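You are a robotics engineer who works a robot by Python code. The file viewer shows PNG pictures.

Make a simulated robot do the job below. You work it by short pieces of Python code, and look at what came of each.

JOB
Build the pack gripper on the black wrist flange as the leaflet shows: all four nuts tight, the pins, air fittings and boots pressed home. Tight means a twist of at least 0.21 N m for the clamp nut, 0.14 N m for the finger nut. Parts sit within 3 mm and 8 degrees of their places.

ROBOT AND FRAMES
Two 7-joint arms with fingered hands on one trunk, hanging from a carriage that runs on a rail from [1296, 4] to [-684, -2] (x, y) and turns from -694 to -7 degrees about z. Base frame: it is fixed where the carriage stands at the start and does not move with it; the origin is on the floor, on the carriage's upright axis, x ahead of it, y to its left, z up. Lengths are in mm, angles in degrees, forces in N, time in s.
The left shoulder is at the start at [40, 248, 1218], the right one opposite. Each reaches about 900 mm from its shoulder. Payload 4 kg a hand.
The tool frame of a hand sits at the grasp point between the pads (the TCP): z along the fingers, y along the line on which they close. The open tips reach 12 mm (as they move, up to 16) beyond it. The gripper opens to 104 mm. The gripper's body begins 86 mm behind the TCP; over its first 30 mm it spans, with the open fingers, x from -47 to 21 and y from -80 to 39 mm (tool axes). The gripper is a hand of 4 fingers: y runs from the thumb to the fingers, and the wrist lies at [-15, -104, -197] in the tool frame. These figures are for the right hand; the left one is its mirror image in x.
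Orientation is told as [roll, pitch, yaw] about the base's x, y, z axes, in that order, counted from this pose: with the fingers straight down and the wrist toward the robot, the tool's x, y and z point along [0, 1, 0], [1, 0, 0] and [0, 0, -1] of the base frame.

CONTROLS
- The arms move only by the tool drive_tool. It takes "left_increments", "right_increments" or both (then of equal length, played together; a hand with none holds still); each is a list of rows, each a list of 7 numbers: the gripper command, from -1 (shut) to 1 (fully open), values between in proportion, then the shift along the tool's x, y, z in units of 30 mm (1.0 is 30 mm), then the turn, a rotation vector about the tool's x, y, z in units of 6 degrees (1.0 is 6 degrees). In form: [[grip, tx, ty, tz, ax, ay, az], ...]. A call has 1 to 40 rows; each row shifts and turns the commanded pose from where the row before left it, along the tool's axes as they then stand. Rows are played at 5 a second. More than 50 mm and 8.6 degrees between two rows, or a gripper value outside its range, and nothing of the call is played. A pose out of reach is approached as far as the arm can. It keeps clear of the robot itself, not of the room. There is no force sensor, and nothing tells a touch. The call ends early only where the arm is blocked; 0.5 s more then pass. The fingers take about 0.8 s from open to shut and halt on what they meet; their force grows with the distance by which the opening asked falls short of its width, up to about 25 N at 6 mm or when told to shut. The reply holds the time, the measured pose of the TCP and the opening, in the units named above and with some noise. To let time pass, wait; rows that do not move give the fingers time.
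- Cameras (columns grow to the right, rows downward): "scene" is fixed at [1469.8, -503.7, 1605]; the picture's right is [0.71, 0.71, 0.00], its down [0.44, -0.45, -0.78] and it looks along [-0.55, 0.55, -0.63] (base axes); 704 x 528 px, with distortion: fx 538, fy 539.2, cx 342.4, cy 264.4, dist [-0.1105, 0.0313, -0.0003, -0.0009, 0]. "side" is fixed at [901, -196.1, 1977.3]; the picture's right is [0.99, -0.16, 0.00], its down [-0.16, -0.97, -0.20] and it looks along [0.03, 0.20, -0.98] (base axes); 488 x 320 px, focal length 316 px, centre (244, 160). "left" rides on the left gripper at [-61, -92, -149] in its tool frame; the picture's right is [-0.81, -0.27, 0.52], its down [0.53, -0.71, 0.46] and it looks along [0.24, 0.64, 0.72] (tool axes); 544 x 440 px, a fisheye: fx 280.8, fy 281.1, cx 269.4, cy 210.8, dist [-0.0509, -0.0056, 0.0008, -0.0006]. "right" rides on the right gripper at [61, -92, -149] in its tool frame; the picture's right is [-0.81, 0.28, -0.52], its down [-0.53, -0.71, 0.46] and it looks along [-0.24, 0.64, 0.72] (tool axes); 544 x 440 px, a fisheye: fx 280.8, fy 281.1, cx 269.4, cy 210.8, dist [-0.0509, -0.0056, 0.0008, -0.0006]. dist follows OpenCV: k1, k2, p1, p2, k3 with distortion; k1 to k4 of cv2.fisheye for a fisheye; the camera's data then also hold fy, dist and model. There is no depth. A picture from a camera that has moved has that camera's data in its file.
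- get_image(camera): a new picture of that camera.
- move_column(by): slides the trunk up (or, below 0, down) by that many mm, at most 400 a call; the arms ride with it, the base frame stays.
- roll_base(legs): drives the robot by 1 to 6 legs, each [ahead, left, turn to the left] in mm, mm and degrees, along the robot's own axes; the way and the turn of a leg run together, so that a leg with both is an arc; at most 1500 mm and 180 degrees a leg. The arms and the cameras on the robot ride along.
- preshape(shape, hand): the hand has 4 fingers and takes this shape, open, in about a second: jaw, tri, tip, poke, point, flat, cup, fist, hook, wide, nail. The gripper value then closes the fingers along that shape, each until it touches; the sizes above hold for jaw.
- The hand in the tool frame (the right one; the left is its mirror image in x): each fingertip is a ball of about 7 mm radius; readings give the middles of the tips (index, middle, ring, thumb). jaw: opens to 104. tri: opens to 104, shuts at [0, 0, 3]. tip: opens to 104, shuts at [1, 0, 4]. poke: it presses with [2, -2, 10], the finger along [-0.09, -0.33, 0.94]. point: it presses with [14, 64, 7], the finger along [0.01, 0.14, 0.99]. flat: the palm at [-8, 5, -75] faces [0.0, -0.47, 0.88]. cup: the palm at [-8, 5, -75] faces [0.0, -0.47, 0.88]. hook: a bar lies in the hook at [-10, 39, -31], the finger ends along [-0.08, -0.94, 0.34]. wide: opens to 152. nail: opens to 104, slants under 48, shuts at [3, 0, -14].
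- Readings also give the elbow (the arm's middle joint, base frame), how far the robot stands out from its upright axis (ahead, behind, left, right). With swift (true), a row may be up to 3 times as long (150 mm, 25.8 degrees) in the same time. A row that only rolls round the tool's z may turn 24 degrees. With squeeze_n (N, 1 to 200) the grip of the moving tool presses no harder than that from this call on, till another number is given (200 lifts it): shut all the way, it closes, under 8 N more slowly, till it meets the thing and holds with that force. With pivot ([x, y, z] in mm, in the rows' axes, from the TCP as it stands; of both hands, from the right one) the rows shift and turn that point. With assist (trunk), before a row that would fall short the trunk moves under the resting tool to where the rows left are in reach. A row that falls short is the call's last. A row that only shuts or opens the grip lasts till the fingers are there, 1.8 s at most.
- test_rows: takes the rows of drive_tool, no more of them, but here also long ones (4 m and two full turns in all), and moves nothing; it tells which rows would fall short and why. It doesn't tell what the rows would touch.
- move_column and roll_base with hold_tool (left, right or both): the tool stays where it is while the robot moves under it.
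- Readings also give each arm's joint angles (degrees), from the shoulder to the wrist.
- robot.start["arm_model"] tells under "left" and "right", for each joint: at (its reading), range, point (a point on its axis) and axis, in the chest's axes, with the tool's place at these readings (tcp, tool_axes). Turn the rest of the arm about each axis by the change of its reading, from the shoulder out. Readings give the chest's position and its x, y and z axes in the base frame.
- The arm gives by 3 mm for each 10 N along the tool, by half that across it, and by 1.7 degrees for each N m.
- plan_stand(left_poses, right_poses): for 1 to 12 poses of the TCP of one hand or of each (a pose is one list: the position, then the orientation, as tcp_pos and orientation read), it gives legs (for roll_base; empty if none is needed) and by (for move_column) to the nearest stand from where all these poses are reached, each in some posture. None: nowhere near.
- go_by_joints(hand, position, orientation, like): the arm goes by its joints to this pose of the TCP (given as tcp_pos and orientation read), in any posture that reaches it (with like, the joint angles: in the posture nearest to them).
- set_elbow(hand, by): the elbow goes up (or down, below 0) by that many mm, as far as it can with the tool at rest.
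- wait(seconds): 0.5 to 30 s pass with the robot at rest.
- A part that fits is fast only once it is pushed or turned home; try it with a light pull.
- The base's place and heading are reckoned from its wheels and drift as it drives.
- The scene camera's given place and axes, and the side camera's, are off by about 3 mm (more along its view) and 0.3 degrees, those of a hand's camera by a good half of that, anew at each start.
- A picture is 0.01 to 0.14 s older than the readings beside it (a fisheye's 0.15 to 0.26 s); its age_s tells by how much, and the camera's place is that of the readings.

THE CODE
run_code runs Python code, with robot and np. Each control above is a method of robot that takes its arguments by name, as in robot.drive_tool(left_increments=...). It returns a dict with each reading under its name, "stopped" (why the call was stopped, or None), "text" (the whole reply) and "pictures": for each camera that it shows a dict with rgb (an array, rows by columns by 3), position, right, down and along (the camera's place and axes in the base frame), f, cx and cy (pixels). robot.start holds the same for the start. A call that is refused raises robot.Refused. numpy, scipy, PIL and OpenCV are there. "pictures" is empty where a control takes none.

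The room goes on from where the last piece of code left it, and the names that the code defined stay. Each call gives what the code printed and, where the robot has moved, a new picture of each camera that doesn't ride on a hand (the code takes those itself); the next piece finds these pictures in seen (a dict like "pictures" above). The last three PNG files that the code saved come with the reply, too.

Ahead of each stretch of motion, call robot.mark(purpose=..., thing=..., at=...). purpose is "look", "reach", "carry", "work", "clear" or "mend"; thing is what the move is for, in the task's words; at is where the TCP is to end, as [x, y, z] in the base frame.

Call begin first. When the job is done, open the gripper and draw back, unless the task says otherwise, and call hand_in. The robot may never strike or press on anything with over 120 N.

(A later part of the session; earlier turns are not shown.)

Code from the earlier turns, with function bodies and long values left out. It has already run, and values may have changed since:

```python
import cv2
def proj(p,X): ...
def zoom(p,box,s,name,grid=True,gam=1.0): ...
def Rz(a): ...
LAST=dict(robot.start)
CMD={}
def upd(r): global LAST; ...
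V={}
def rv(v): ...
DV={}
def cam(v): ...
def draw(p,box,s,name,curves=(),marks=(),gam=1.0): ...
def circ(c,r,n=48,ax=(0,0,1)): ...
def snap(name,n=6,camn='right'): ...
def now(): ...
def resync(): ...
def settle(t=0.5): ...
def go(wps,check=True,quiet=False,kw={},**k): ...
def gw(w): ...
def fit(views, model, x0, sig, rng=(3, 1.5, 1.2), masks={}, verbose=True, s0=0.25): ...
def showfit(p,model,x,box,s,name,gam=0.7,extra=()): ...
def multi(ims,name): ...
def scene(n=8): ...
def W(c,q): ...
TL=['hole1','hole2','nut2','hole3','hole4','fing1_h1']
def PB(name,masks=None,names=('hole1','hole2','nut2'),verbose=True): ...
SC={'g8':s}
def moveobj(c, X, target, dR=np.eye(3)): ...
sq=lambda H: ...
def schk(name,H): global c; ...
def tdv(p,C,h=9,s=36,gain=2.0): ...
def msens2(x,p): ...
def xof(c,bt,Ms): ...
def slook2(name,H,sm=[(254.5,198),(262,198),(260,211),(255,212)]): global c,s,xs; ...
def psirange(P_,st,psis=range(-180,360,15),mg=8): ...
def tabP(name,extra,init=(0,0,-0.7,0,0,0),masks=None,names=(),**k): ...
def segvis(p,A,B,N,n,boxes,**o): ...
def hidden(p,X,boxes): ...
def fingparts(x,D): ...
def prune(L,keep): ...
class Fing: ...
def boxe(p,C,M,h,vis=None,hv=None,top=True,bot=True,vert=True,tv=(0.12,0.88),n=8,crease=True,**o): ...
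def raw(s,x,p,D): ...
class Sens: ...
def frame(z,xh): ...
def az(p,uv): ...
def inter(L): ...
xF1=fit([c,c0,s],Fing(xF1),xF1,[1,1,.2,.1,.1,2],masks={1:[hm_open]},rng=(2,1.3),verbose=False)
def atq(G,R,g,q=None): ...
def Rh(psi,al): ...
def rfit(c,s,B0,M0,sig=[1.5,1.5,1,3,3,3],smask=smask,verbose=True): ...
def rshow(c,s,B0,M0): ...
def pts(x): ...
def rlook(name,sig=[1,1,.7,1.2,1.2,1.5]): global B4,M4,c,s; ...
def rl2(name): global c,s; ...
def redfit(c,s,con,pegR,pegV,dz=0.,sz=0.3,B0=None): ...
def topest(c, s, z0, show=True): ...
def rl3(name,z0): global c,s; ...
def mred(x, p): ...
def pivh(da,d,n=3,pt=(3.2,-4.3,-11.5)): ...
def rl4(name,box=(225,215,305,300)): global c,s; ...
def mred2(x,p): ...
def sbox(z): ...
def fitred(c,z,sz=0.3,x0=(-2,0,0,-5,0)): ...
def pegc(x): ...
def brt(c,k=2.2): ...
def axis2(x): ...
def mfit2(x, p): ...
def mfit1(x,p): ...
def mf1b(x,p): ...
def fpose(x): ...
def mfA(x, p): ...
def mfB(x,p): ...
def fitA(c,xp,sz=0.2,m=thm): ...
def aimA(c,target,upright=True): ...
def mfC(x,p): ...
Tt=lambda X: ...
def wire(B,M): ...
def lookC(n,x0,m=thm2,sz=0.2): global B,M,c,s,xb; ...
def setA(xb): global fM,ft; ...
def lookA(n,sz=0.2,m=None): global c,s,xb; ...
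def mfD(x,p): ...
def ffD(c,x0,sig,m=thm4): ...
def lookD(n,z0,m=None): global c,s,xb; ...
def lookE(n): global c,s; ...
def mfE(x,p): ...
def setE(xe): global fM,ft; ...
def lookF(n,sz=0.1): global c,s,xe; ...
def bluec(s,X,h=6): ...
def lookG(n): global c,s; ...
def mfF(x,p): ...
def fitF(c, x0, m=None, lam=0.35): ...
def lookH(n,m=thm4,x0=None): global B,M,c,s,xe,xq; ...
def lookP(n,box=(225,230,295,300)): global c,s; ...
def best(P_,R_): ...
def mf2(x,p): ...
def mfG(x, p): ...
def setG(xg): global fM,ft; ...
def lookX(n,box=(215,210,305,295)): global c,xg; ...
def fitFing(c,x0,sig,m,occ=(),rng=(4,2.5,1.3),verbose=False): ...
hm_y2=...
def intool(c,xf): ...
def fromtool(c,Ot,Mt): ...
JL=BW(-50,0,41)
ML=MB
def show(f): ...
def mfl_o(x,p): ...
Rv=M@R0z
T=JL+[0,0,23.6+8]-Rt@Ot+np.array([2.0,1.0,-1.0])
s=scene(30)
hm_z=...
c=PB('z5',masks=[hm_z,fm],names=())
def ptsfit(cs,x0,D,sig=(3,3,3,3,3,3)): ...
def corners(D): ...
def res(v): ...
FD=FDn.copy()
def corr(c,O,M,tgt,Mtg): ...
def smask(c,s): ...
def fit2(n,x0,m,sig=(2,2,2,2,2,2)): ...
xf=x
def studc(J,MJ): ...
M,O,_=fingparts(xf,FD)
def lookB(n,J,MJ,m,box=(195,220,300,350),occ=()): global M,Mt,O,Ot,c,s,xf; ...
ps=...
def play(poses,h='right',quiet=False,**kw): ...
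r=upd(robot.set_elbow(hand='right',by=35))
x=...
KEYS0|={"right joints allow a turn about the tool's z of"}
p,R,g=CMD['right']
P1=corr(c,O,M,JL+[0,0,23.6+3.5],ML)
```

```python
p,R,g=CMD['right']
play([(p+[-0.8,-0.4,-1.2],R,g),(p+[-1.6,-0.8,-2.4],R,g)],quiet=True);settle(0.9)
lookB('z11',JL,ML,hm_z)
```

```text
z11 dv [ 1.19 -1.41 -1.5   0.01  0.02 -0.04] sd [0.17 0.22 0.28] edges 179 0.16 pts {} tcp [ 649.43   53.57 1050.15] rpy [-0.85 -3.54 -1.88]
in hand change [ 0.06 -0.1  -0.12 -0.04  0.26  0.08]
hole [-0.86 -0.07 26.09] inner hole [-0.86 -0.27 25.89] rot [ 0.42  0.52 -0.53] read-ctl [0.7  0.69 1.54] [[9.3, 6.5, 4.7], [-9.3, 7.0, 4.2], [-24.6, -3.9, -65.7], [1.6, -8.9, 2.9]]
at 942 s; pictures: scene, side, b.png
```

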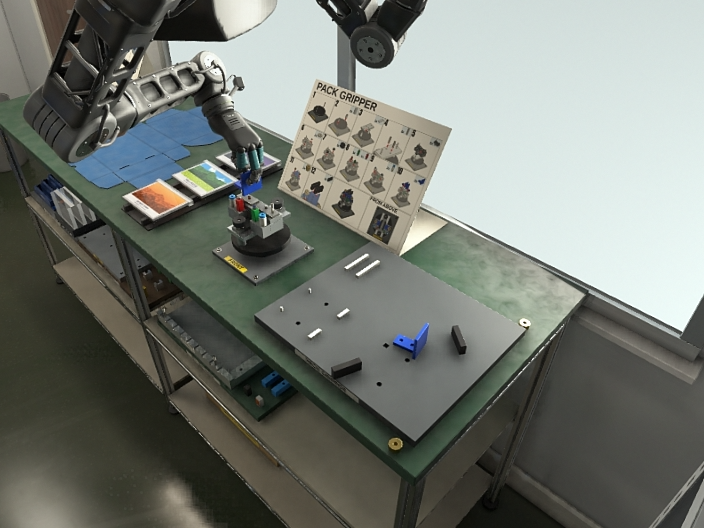

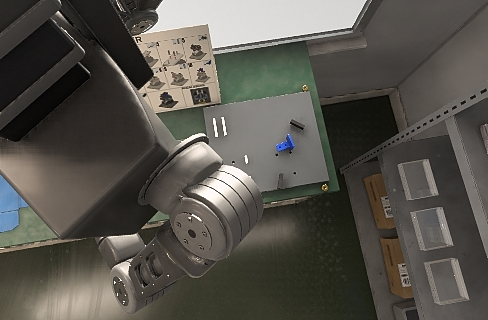

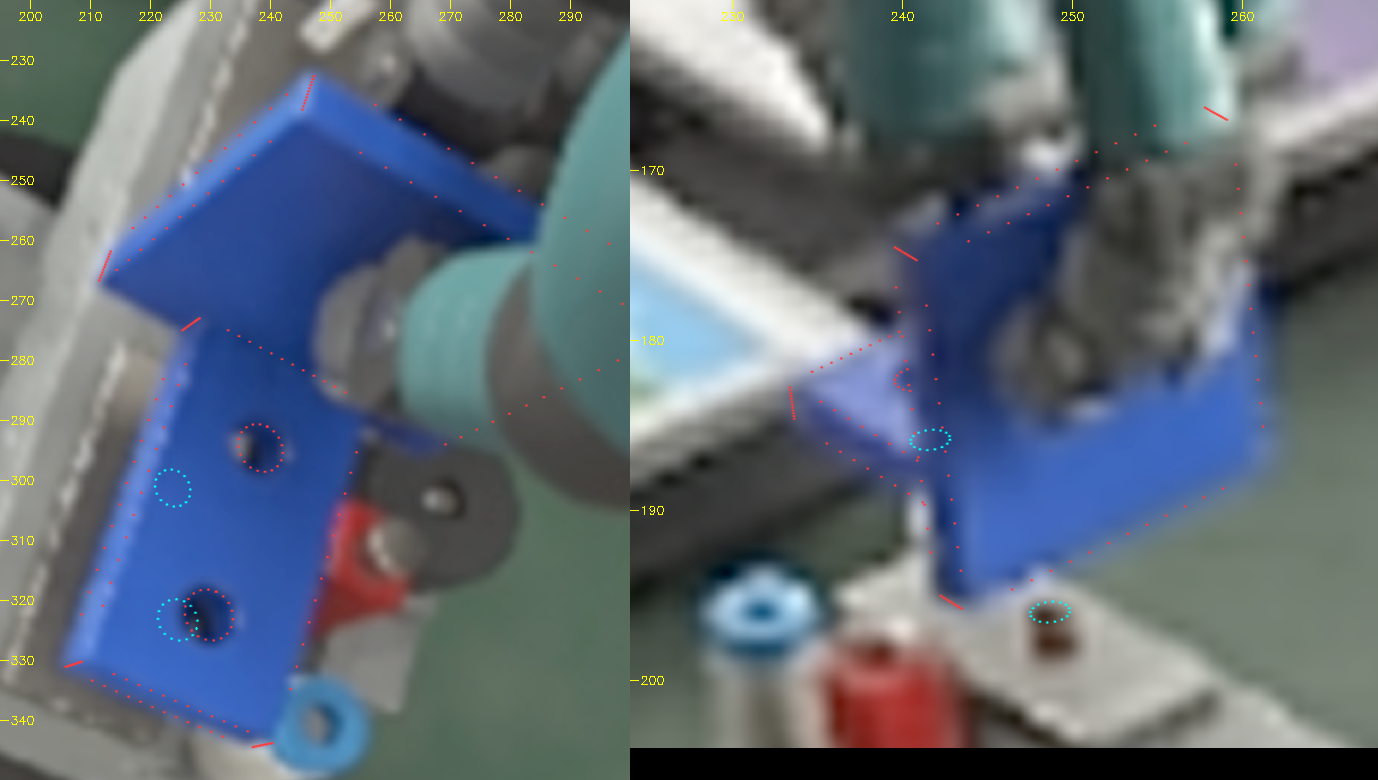

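```python
p,R,g=CMD['right']
play([(p+[0.25,0,-0.7],R,g),(p+[0.5,0,-1.4],R,g)],quiet=True);settle(0.9)
lookB('z12',JL,ML,hm_z)
```

```text
z12 dv [ 2.29 -2.1  -0.27  0.02  0.05 -0.07] sd [0.18 0.22 0.28] edges 167 0.16 pts {} tcp [ 649.54   53.35 1047.63] rpy [-0.79 -3.53 -1.83]
in hand change [-0.86 -1.41  2.28  0.36  2.05  1.95]
hole [-1.61 -1.69 25.86] inner hole [-1.65 -1.12 24.88] rot [0.87 2.57 1.47] read-ctl [-0.31  0.99 -0.7 ] [[8.4, 4.4, 3.6], [-9.2, 6.7, 3.3], [-24.6, -3.9, -65.7], [-0.3, -5.3, 1.4]]
at 943 s; pictures: scene, side, b.png
```

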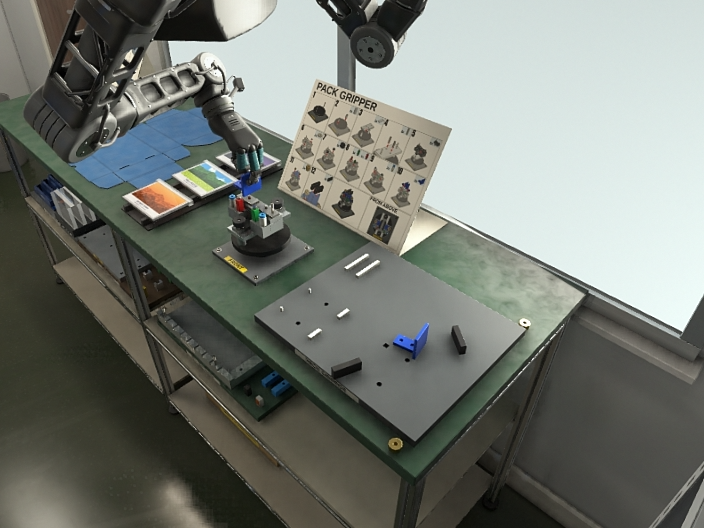

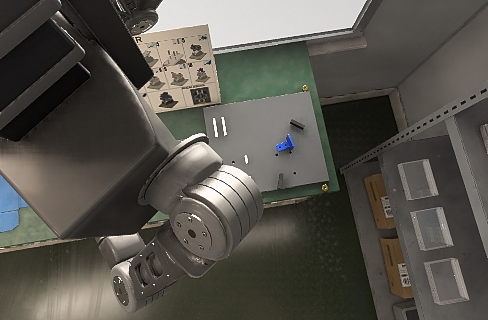

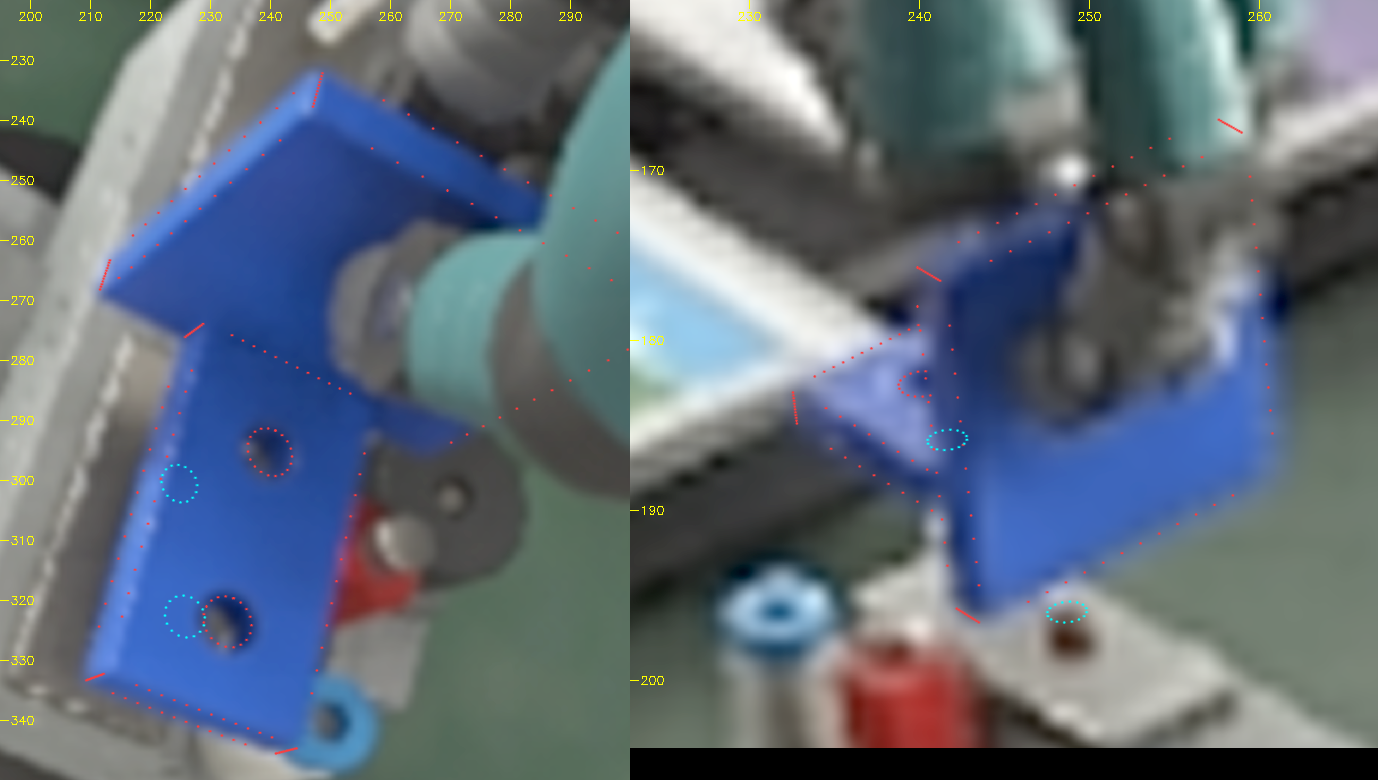

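```python
print(now()[0],LAST['right_fingertips'])
snap('z13',8);DV['z13']=DV['z12']
r=robot.test_rows(right_increments=[[-1,0,0,0,0,0,0]]);print(r['text'])
def tipc(c_,tips): return [(np.array([W(c_,np.array(t,float))+7*(np.cos(a)*np.array(c_['right'])+np.sin(a)*np.array(c_['down'])) for a in np.arange(0,6.28,0.3)]),(0,255,0)) for t in np.array(tips)[[0,1,3]]]
multi([draw(cam(n),(215,215,305,340),5.5,'a.png',tipc(cam(n),V[n]['tips']),gam=0.6) for n in ('z11','z12','z13')],'a.png')
u=proj(s,JL+[20,0,40])[0].astype(int)
multi([zoom(SC[n],(u[0]-20,u[1]-22,u[0]+20,u[1]+22),12,'b.png',gam=0.7) for n in ('z10','z11','z12')],'b.png');
```

```text
[ 647.26   55.45 1047.9 ] [[8.4, 4.4, 3.6], [-9.2, 6.7, 3.3], [-24.6, -3.9, -65.7], [-0.3, -5.3, 1.4]]
every row is in reach
right fingertips at the last pose, as now bent (base frame): [[653.0, 62.0, 1045.0], [654.0, 45.0, 1046.0], [639.0, 31.0, 1115.0], [642.0, 55.0, 1046.0]]
at 943 s; pictures: scene, side, a.png, b.png
```

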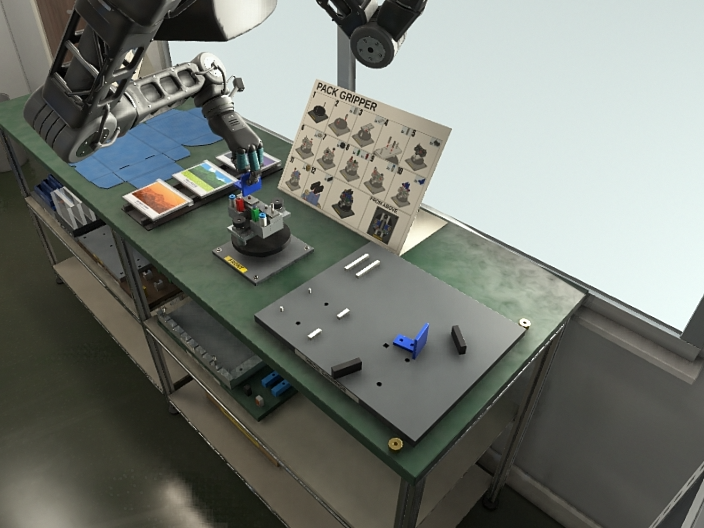

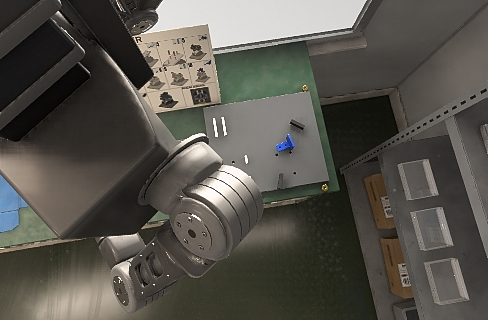

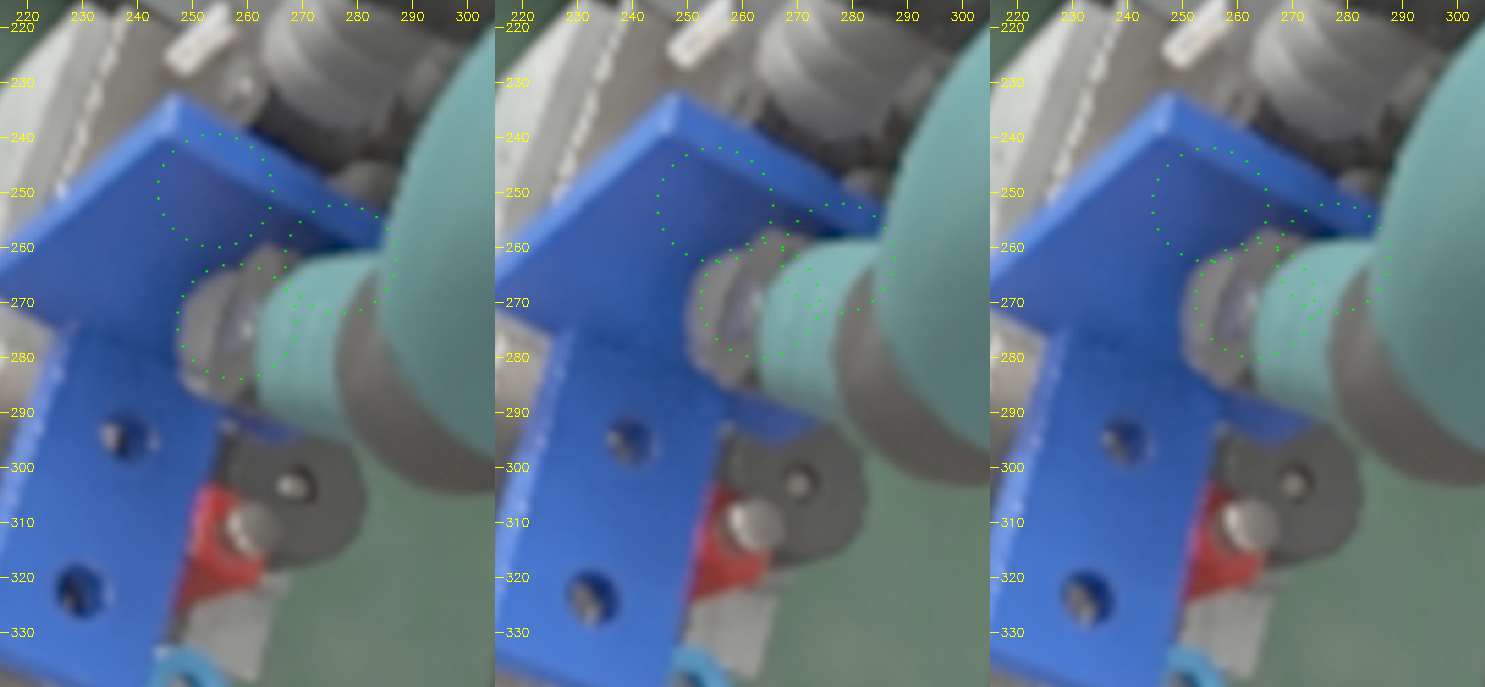

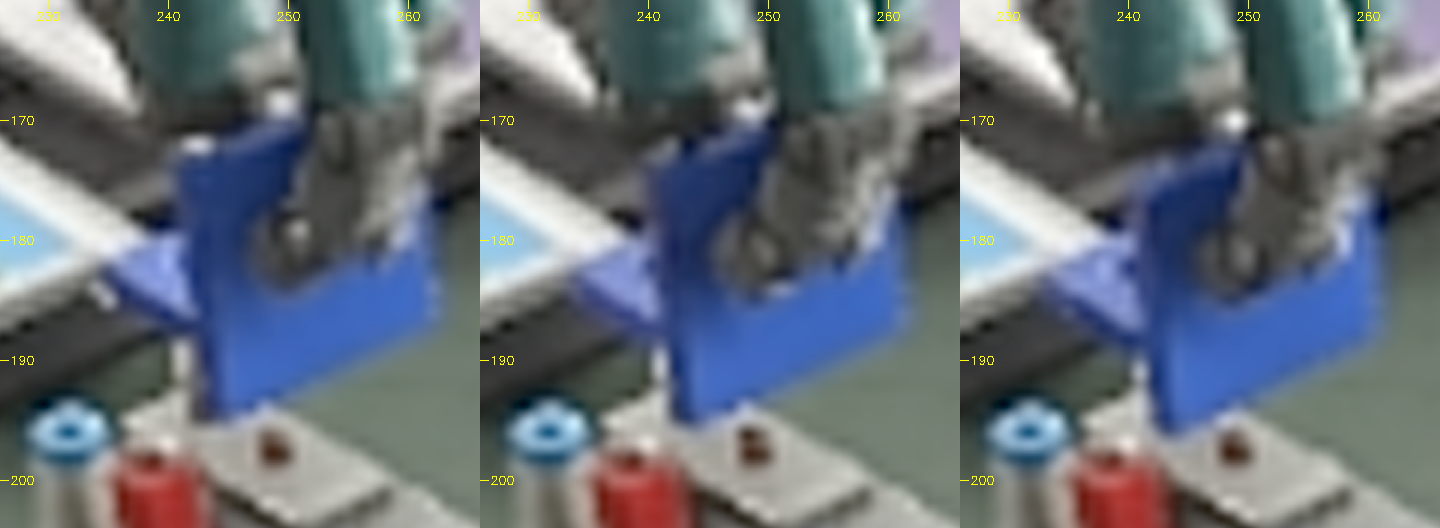

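```python
p,R,g=CMD['right']
r=play([(p+[1.0,1.0,1.6],R,g)],quiet=True);print(r['clock'],r['right_fingertips']);settle(0.9)
lookB('z14',JL,ML,hm_z)
```

```text
944.0 [[8.4, 4.4, 3.6], [-9.2, 6.7, 3.3], [-24.6, -3.9, -65.7], [-0.3, -5.3, 1.4]]
z14 dv [ 2.46 -1.8  -1.01  0.    0.02 -0.07] sd [0.2  0.23 0.32] edges 157 0.16 pts {} tcp [ 650.83   54.9  1049.67] rpy [-0.84 -3.58 -1.86]
in hand change [-0.05 -0.04 -0.51  0.47 -0.12 -0.03]
hole [-0.35 -0.19 27.36] inner hole [-0.38  0.36 26.45] rot [1.29 2.4  1.41] read-ctl [-0.41  1.24  0.32] [[8.4, 4.4, 3.6], [-9.3, 4.8, 3.8], [-24.6, -3.9, -65.7], [-0.3, -5.3, 1.4]]
at 945 s; pictures: scene, side, b.png
```

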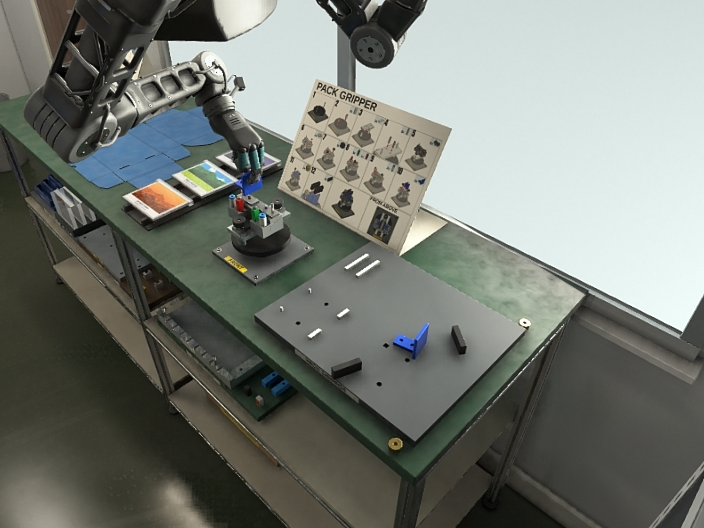

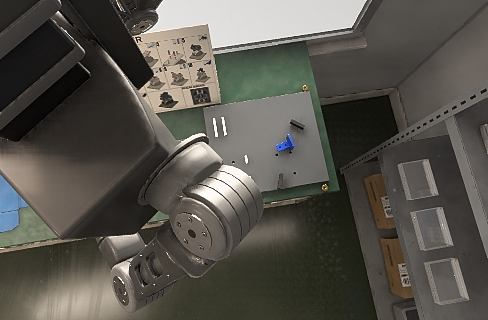

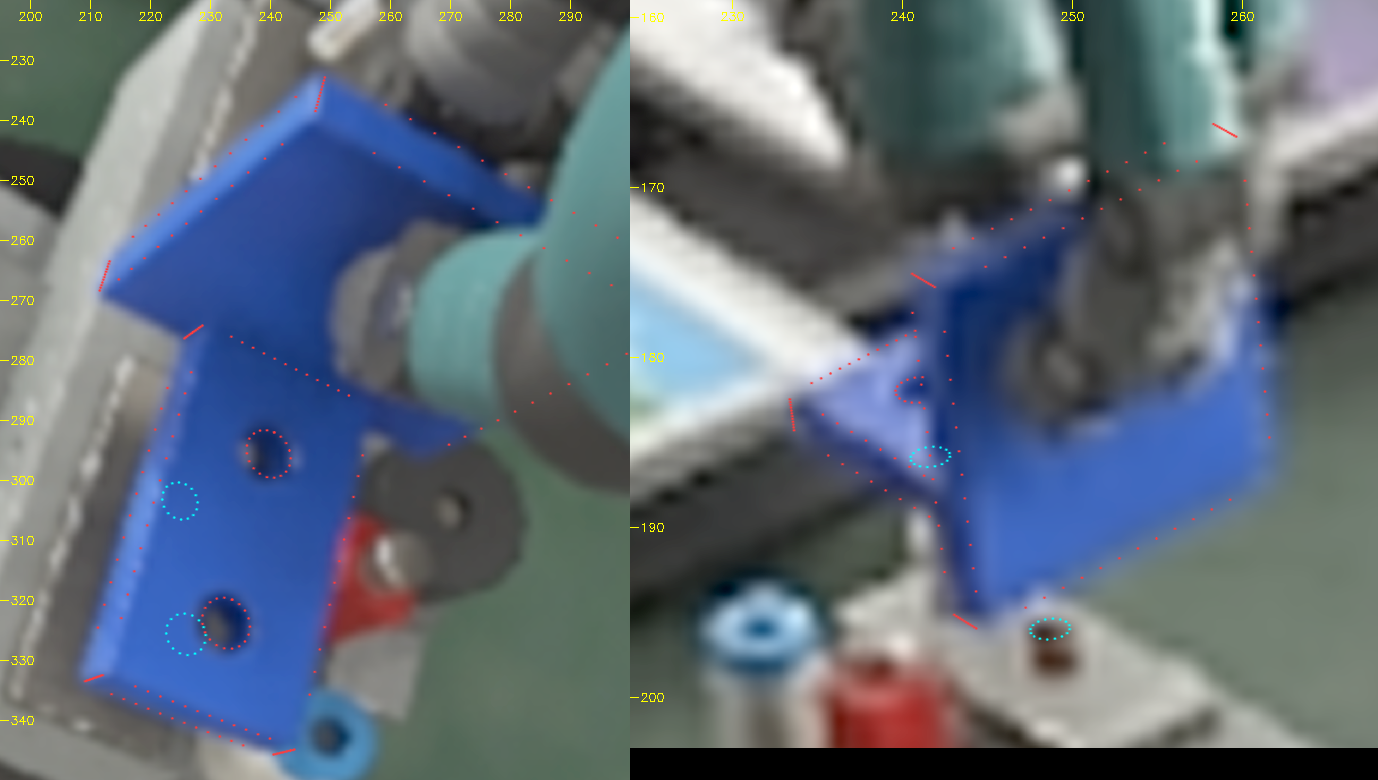

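```python
p,R,g=CMD['right']
r=play([(p+[0.1,0.0,-2],R,g),(p+[0.15,0.0,-4],R,g),(p+[0.15,0.0,-6],R,g)],quiet=True);settle(0.7)
lookB('z15',JL,ML,hm_z)
```

```text
z15 dv [ 1.82 -1.37 -0.58  0.02  0.02 -0.04] sd [0.18 0.22 0.27] edges 174 0.2 pts {} tcp [ 651.12   54.87 1044.03] rpy [-0.88 -3.56 -1.83]
in hand change [-0.07  0.01  0.12  0.07  0.2  -0.05]
hole [-0.14 -0.25 21.85] inner hole [-0.18  0.29 20.85] rot [1.31 2.63 1.39] read-ctl [0.27 0.77 0.25] [[8.4, 4.4, 3.6], [-9.3, 4.8, 3.8], [-24.6, -3.9, -65.7], [-0.3, -5.3, 1.4]]
at 947 s; pictures: scene, side, b.png
```

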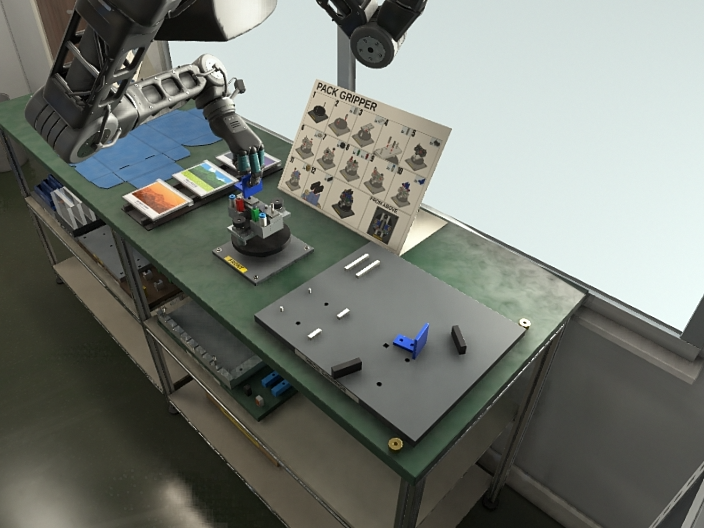

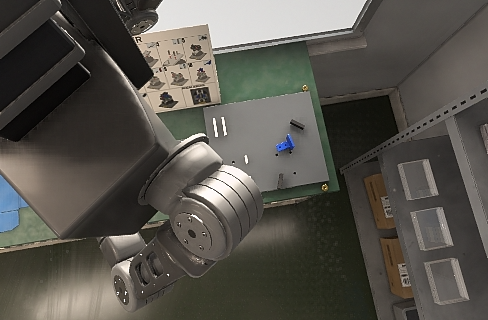

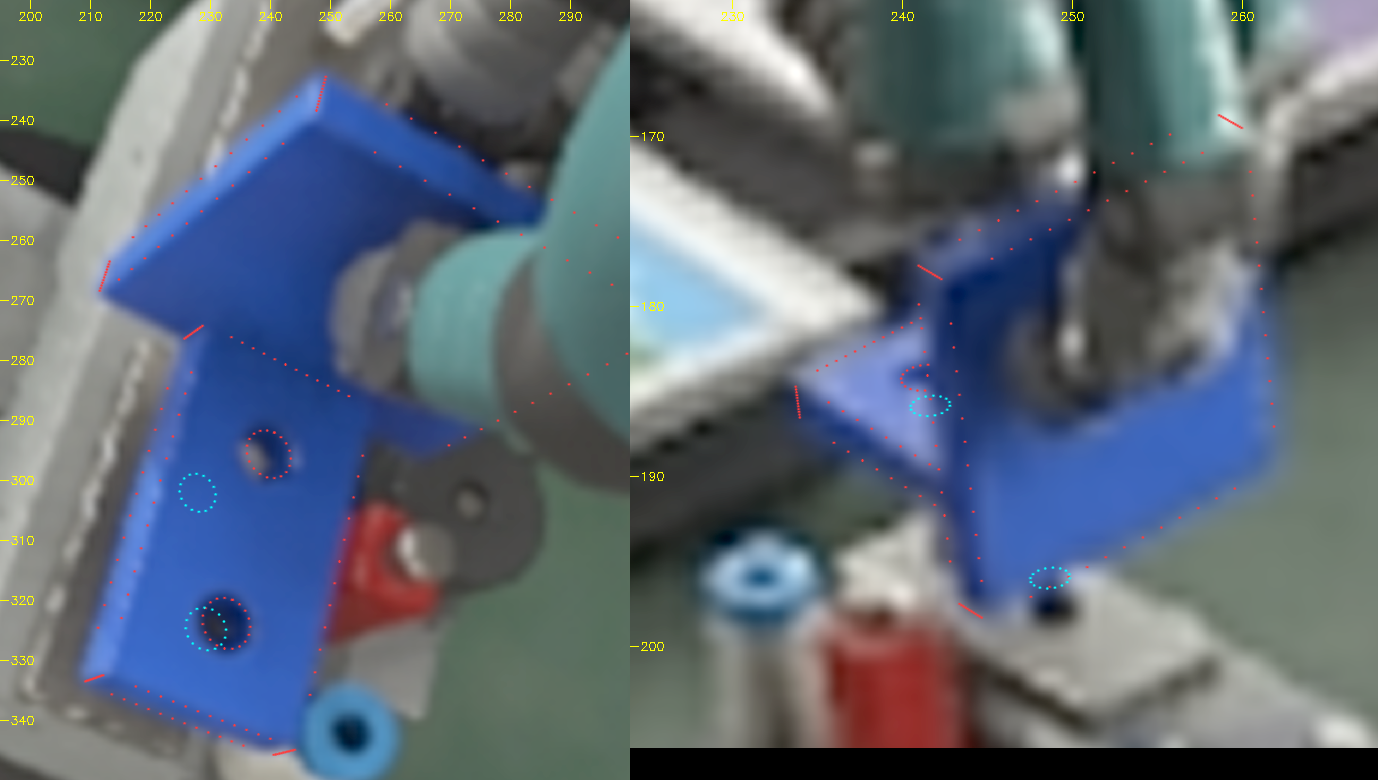

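```python
p,R,g=CMD['right']
Mtg=rv(np.array([0.4,0.9,0.3]))@ML
P1=corr(c,O,M,JL+[-0.1,-0.1,10.0],Mtg);print(P1[0]-p)
go([P1],v=2.6,w=1.5,quiet=True,ease=False);settle(0.7)
lookB('z16',JL,ML,hm_z)
```

```text
[ -0.9   -0.1  -10.65]
z16 dv [ 2.96 -1.88 -0.98  0.03  0.02 -0.07] sd [0.17 0.2  0.25] edges 169 0.17 pts {} tcp [ 650.95   54.99 1033.15] rpy [-1.71 -5.27 -2.82]
in hand change [-0.95  0.42  1.18  0.8   1.53 -0.07]
hole [-0.34  0.54 10.98] inner hole [-0.36  0.65 10.03] rot [1.22 2.47 0.27] read-ctl [-0.38  1.68 -0.  ] [[7.9, 2.8, 4.0], [-9.3, 4.8, 3.8], [-24.6, -3.9, -65.7], [0.3, -5.0, 2.2]]
at 949 s; pictures: scene, side, b.png
```

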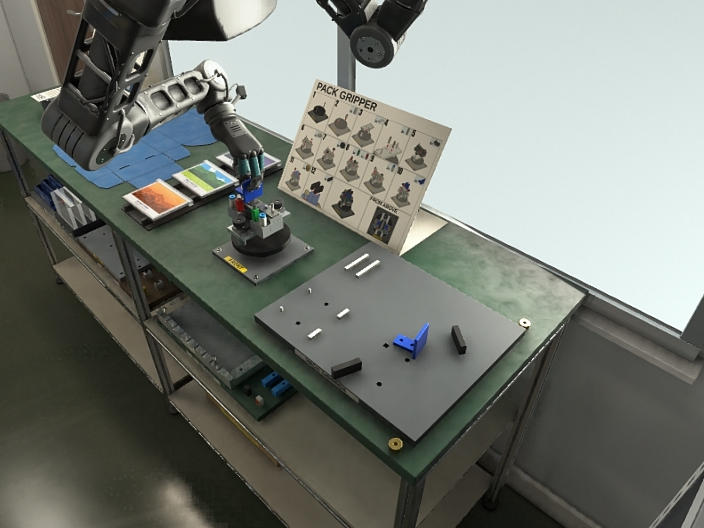

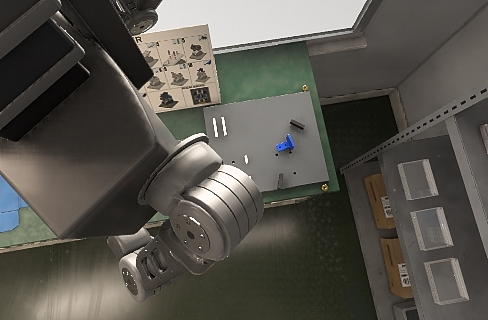

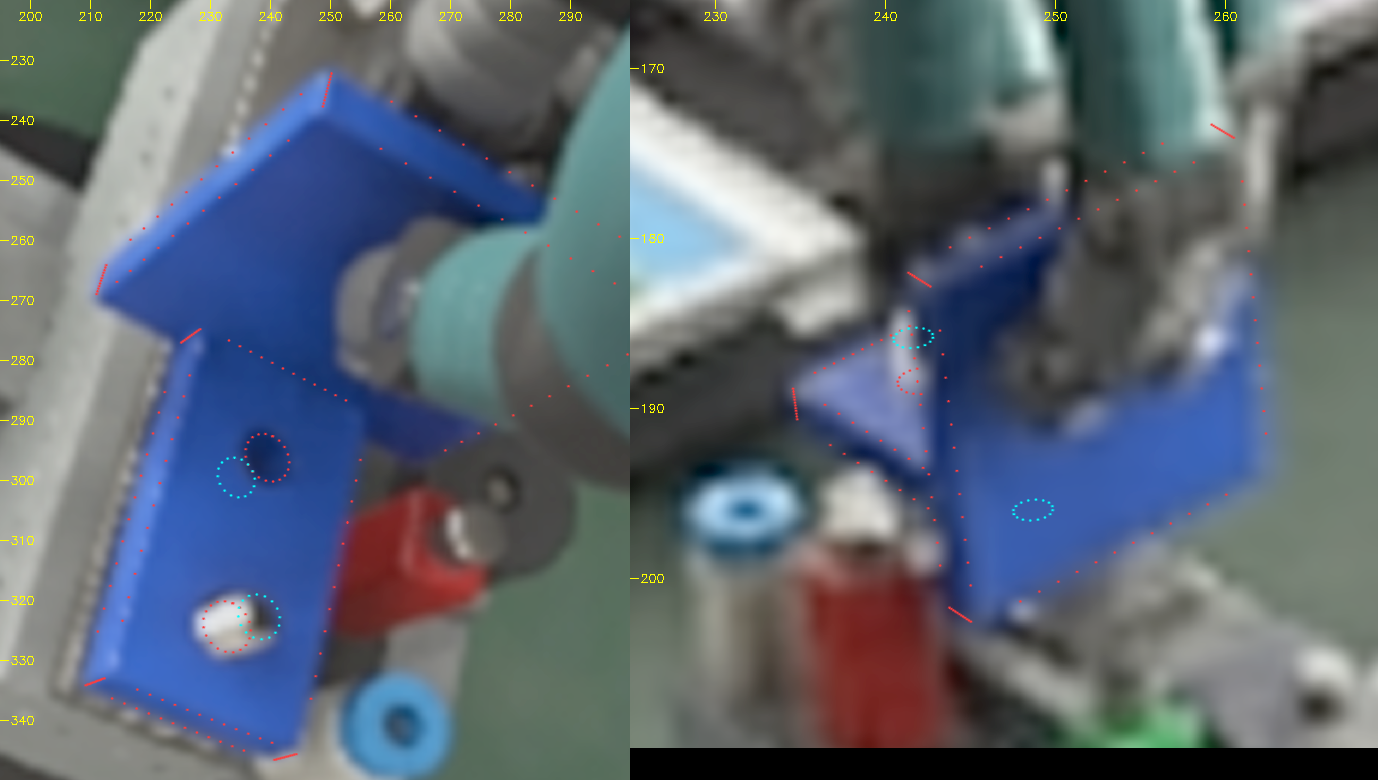

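```python
p,R,g=CMD['right']
r=play([(p+[0.15,-0.45,-2],R,g),(p+[0.2,-0.5,-4],R,g),(p+[0.2,-0.5,-6],R,g)],quiet=True);settle(0.7)
lookB('z17',JL,ML,hm_z)
```

```text
z17 dv [ 1.53 -2.25 -0.85  0.03  0.   -0.06] sd [0.15 0.2  0.27] edges 161 0.18 pts {} tcp [ 650.73   53.95 1026.74] rpy [-1.61 -5.38 -2.75]
in hand change [-0.2   0.27  0.39  0.4   1.12 -0.19]
hole [-0.7  -0.24  4.88] inner hole [-0.74 -0.16  3.55] rot [1.71 3.48 0.16] read-ctl [ 0.43  1.75 -0.54] [[7.9, 2.8, 4.0], [-9.3, 4.8, 3.8], [-24.6, -3.9, -65.7], [0.3, -5.0, 2.2]]
at 950 s; pictures: scene, side, b.png
```

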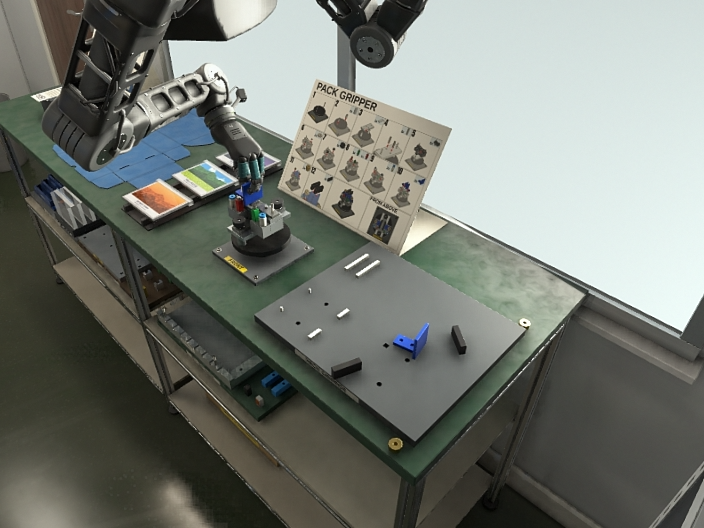

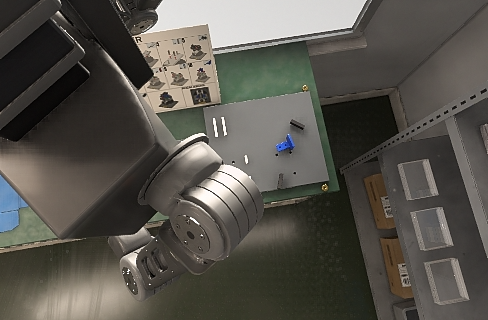

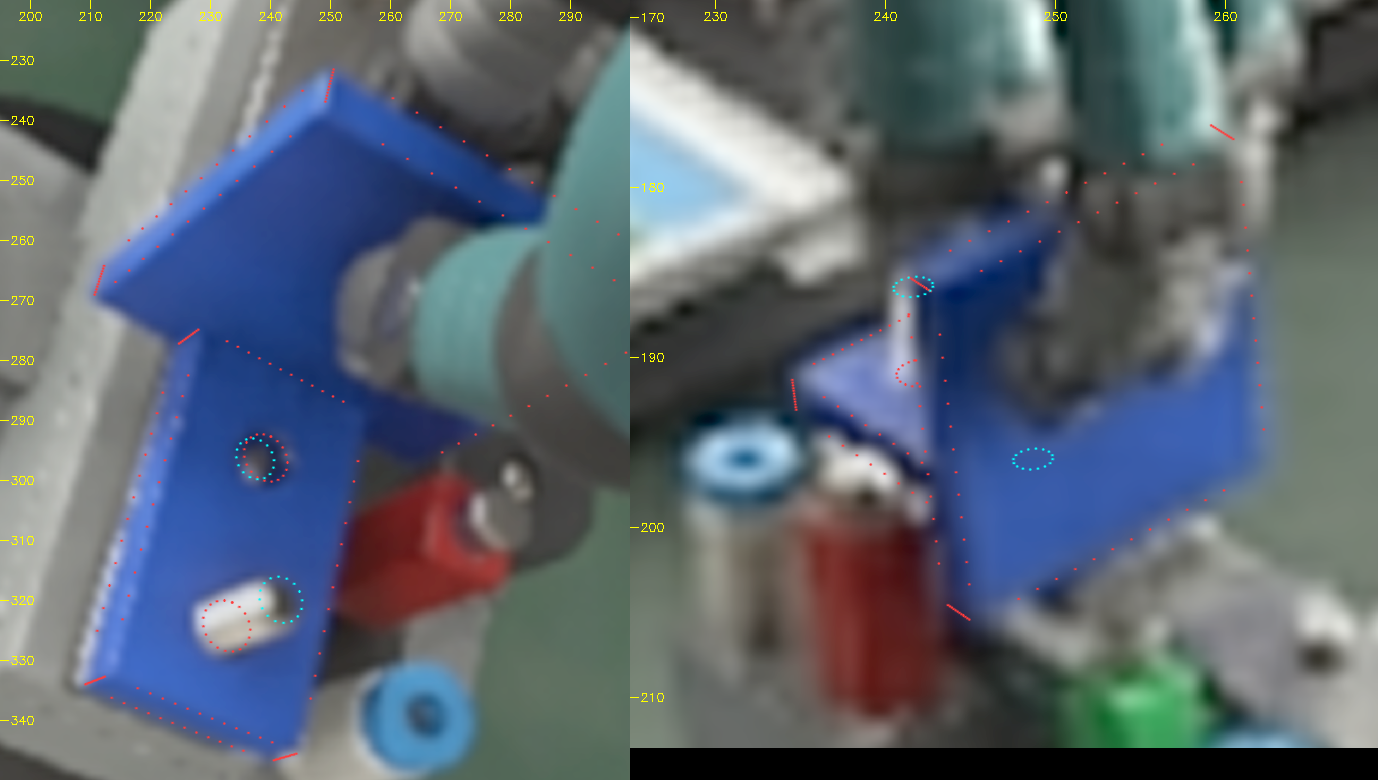

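```python
p,R,g=CMD['right']
Mtg=rv(np.array([1.0,1.5,0.1]))@ML
P1=corr(c,O,M,JL+[-0.3,-0.2,1.2],Mtg);print(P1[0]-p)
play([P1],quiet=True);settle(0.5)
robot.mark(purpose='clear',thing='blue finger',at=[650,54,1075])
p,R,g=CMD['right']
play([(p,R,gw(10)),(p,R,gw(20))],quiet=True,squeeze_n=200);settle(0.5)
lookB('z18',JL,ML,hm_y2)
```

```text
[-0.68  0.38 -2.29]
z18 dv [ 1.52 -0.78 -1.24  0.02  0.02 -0.03] sd [0.16 0.2  0.28] edges 153 0.15 pts {} tcp [ 650.     54.27 1025.36] rpy [-2.39 -7.29 -2.71]
in hand change [-0.57  0.47  0.51 -0.55 -0.79 -0.34]
hole [-0.99  0.11  2.71] inner hole [-0.99  0.03  2.39] rot [ 0.29  0.83 -0.22] read-ctl [ 0.24 -0.15  0.91] [[8.9, 17.2, 4.3], [-9.3, 16.8, 3.8], [-24.9, -7.3, -55.6], [-0.1, -17.9, 3.2]]
at 953 s; pictures: scene, side, b.png
```

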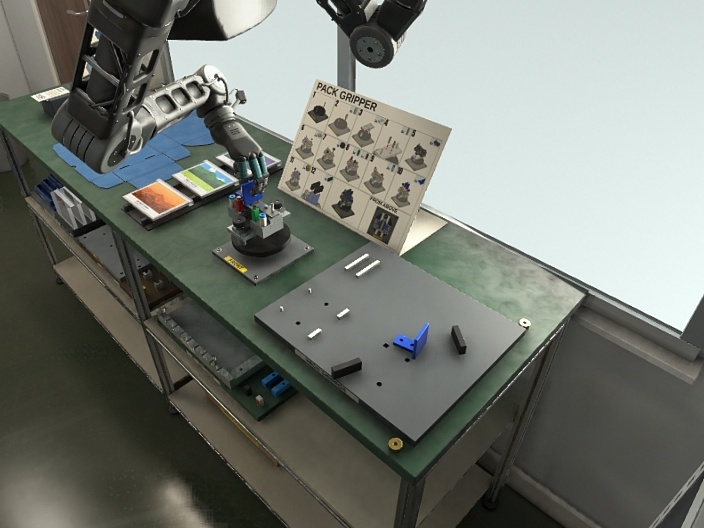

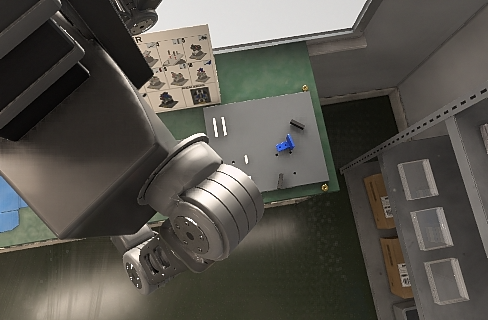

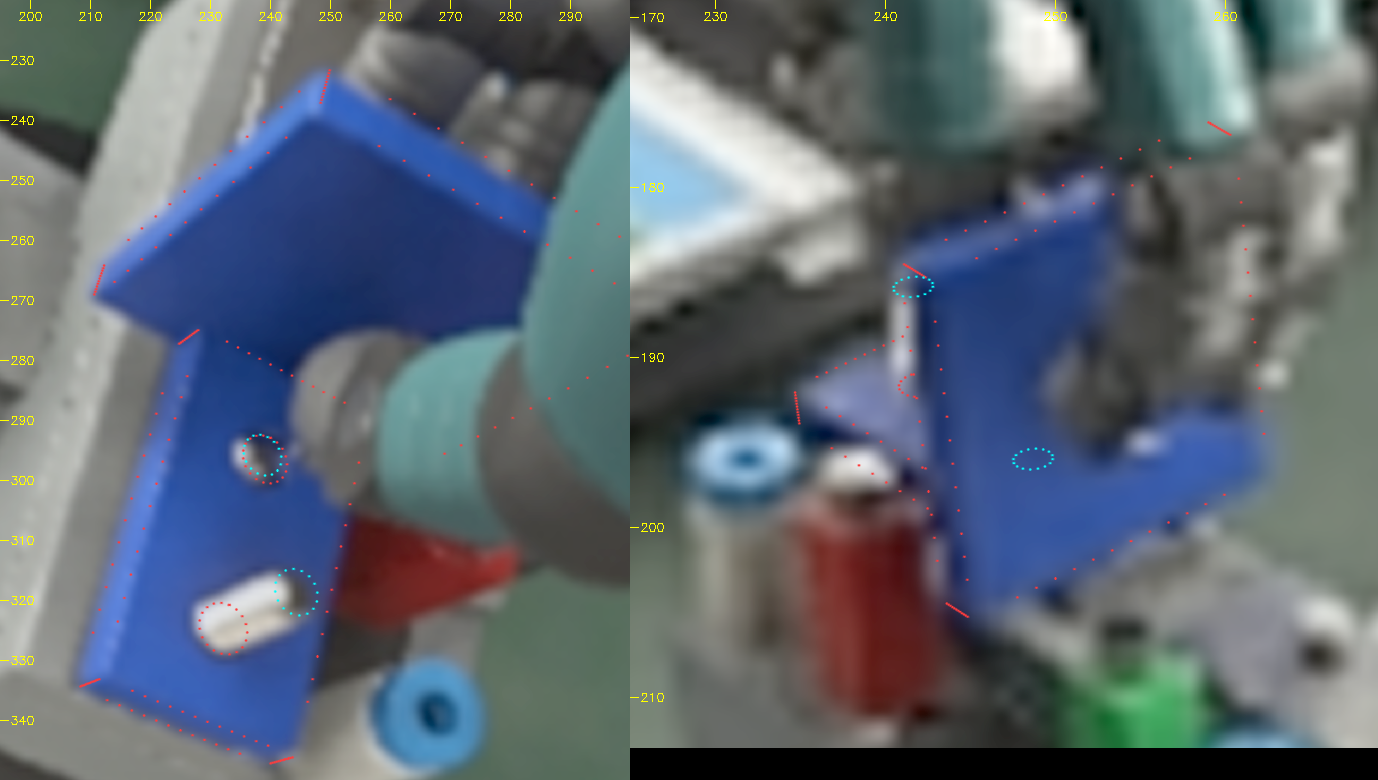

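```python
p,R,g=CMD['right']
go([(p+[0.5,0,22],R,g),(p+[4,0,46],Rh(8,0),g)],v=16,w=5,quiet=True);settle(0.8)
snap('z19',8);c0=cam('z19');x0=np.r_[JL,0,0,0.66]
def hullsF(c0,x0,m=1.5): return [[tuple(u) for u in cv2.convexHull(proj(c0,np.array([C+Mm@((np.array(h)+m)*[i,j,k]) for i in(1,-1) for j in(1,-1) for k in(1,-1)])).astype(np.float32))[:,0]] for C,Mm,h in fingparts(x0,FD)[2]]
c=PB('z19',masks=[hm_y2]+hullsF(c0,x0,2.5),names=());s=scene(30);SC['z19']=s
x=x0+[0,0,1.3,0,0,0]
for r_ in ((2.5,1.5),(1.5,1.2)): x=fit([c,s],Fing(x),x,[2]*6,rng=r_,masks={0:[hm_y2]},verbose=False)
print(x-x0);xFL=x
u=proj(c,JL+[20,0,15])[0].astype(int);us=proj(s,JL+[20,0,20])[0].astype(int)
ex=[(circ(JL+[0,0,23.6],2.5,16),(0,255,255)),(circ(JL+[0,0,6],2.5,16),(255,255,0)),(circ(JL+ML@[22,0,7.5],2.5,16),(0,255,255))]
multi([showfit(c,Fing(x0),x0,(u[0]-45,u[1]-50,u[0]+55,u[1]+50),7,'b.png',gam=0.7,extra=ex),showfit(s,Fing(x0),x0,(us[0]-20,us[1]-20,us[0]+20,us[1]+20),17,'b.png',gam=0.7,extra=ex)],'b.png');
```

```text
z19 dv [ 2.24 -0.27 -1.1  -0.02 -0.03 -0.07] sd [0.2  0.2  0.29] edges 203 0.17 pts {} tcp [ 654.1    55.37 1070.39] rpy [-0.03 -0.14  8.11]
[ 0.   -0.05  1.79 -0.57 -0.56 -0.33]
at 956 s; pictures: scene, side, b.png
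```

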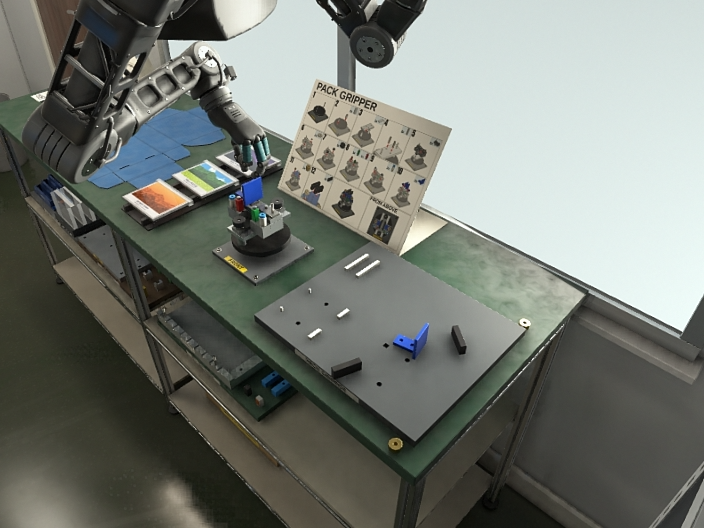

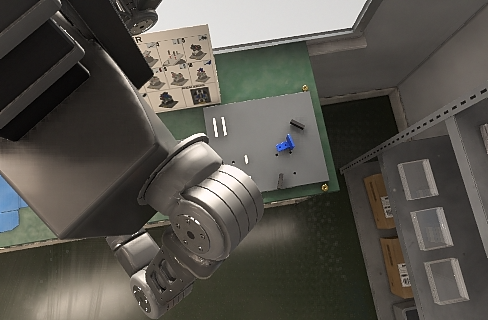

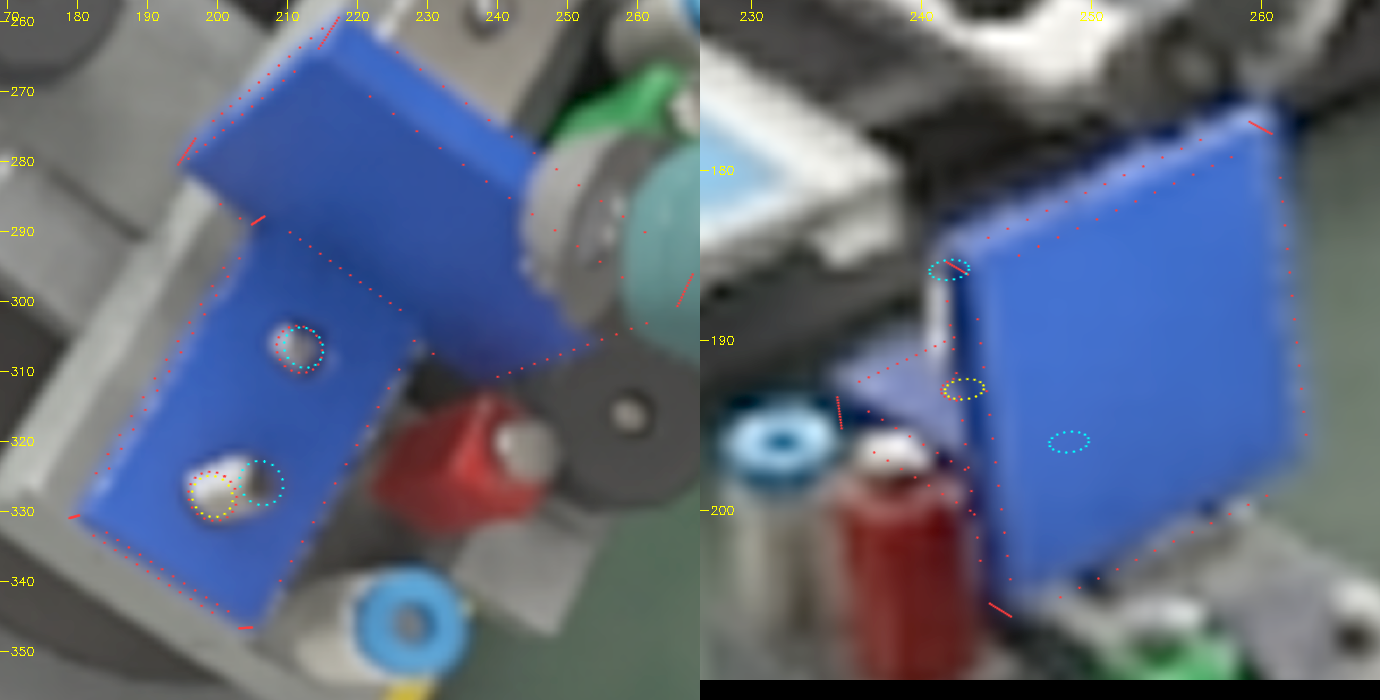

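```python
TL.pop('fing1_h1',None)
xF1=np.array([1071.7,52.0,879.2,0,0,12.55])
M,O,_=fingparts(xF1,FD);ps=192.55;Rv=Rh(ps,0);T=O+M@[37.1,0,39.6]-Rv@np.array([0,-1.8,3.5]);print(T)
robot.mark(purpose='reach',thing='second blue finger',at=[round(v) for v in T])
p,R,g=CMD['right'];g=gw(20)
go([(np.array([760,52,1075.]),Rh(55,0),g),(np.array([930,55,1050.]),Rh(125,0),g),(T+[-25,0,62],Rh(ps-8,0),g),(T+[0,0,24],Rv,g)],v=34,w=7.8);settle(0.8);snap('z20',8);c=cam('z20')
xf=fitFing(c,xF1,[3,3,1.0,0.5,0.5,2],hm_y2,rng=(5,2.5,1.3),verbose=True);M,O,Bx=fingparts(xf,FD);print(xf,'grip point in tool',c['R'].T@(O+M@[37.1,0,39.6]-c['tcp']),np.round(c['R'].T@M,3),LAST['right_fingertips'])
showfit(c,Fing(xf),xf,(185,205,325,345),6,'b.png',gam=0.7);
```

```text
Traceback (most recent call last):
  File "code439", line 1, in <module>
    TL.pop('fing1_h1',None)
    ~~~~~~^^^^^^^^^^^^^^^^^
TypeError: pop expected at most 1 argument, got 2
at 956 s; pictures: none, as the robot has not moved
```

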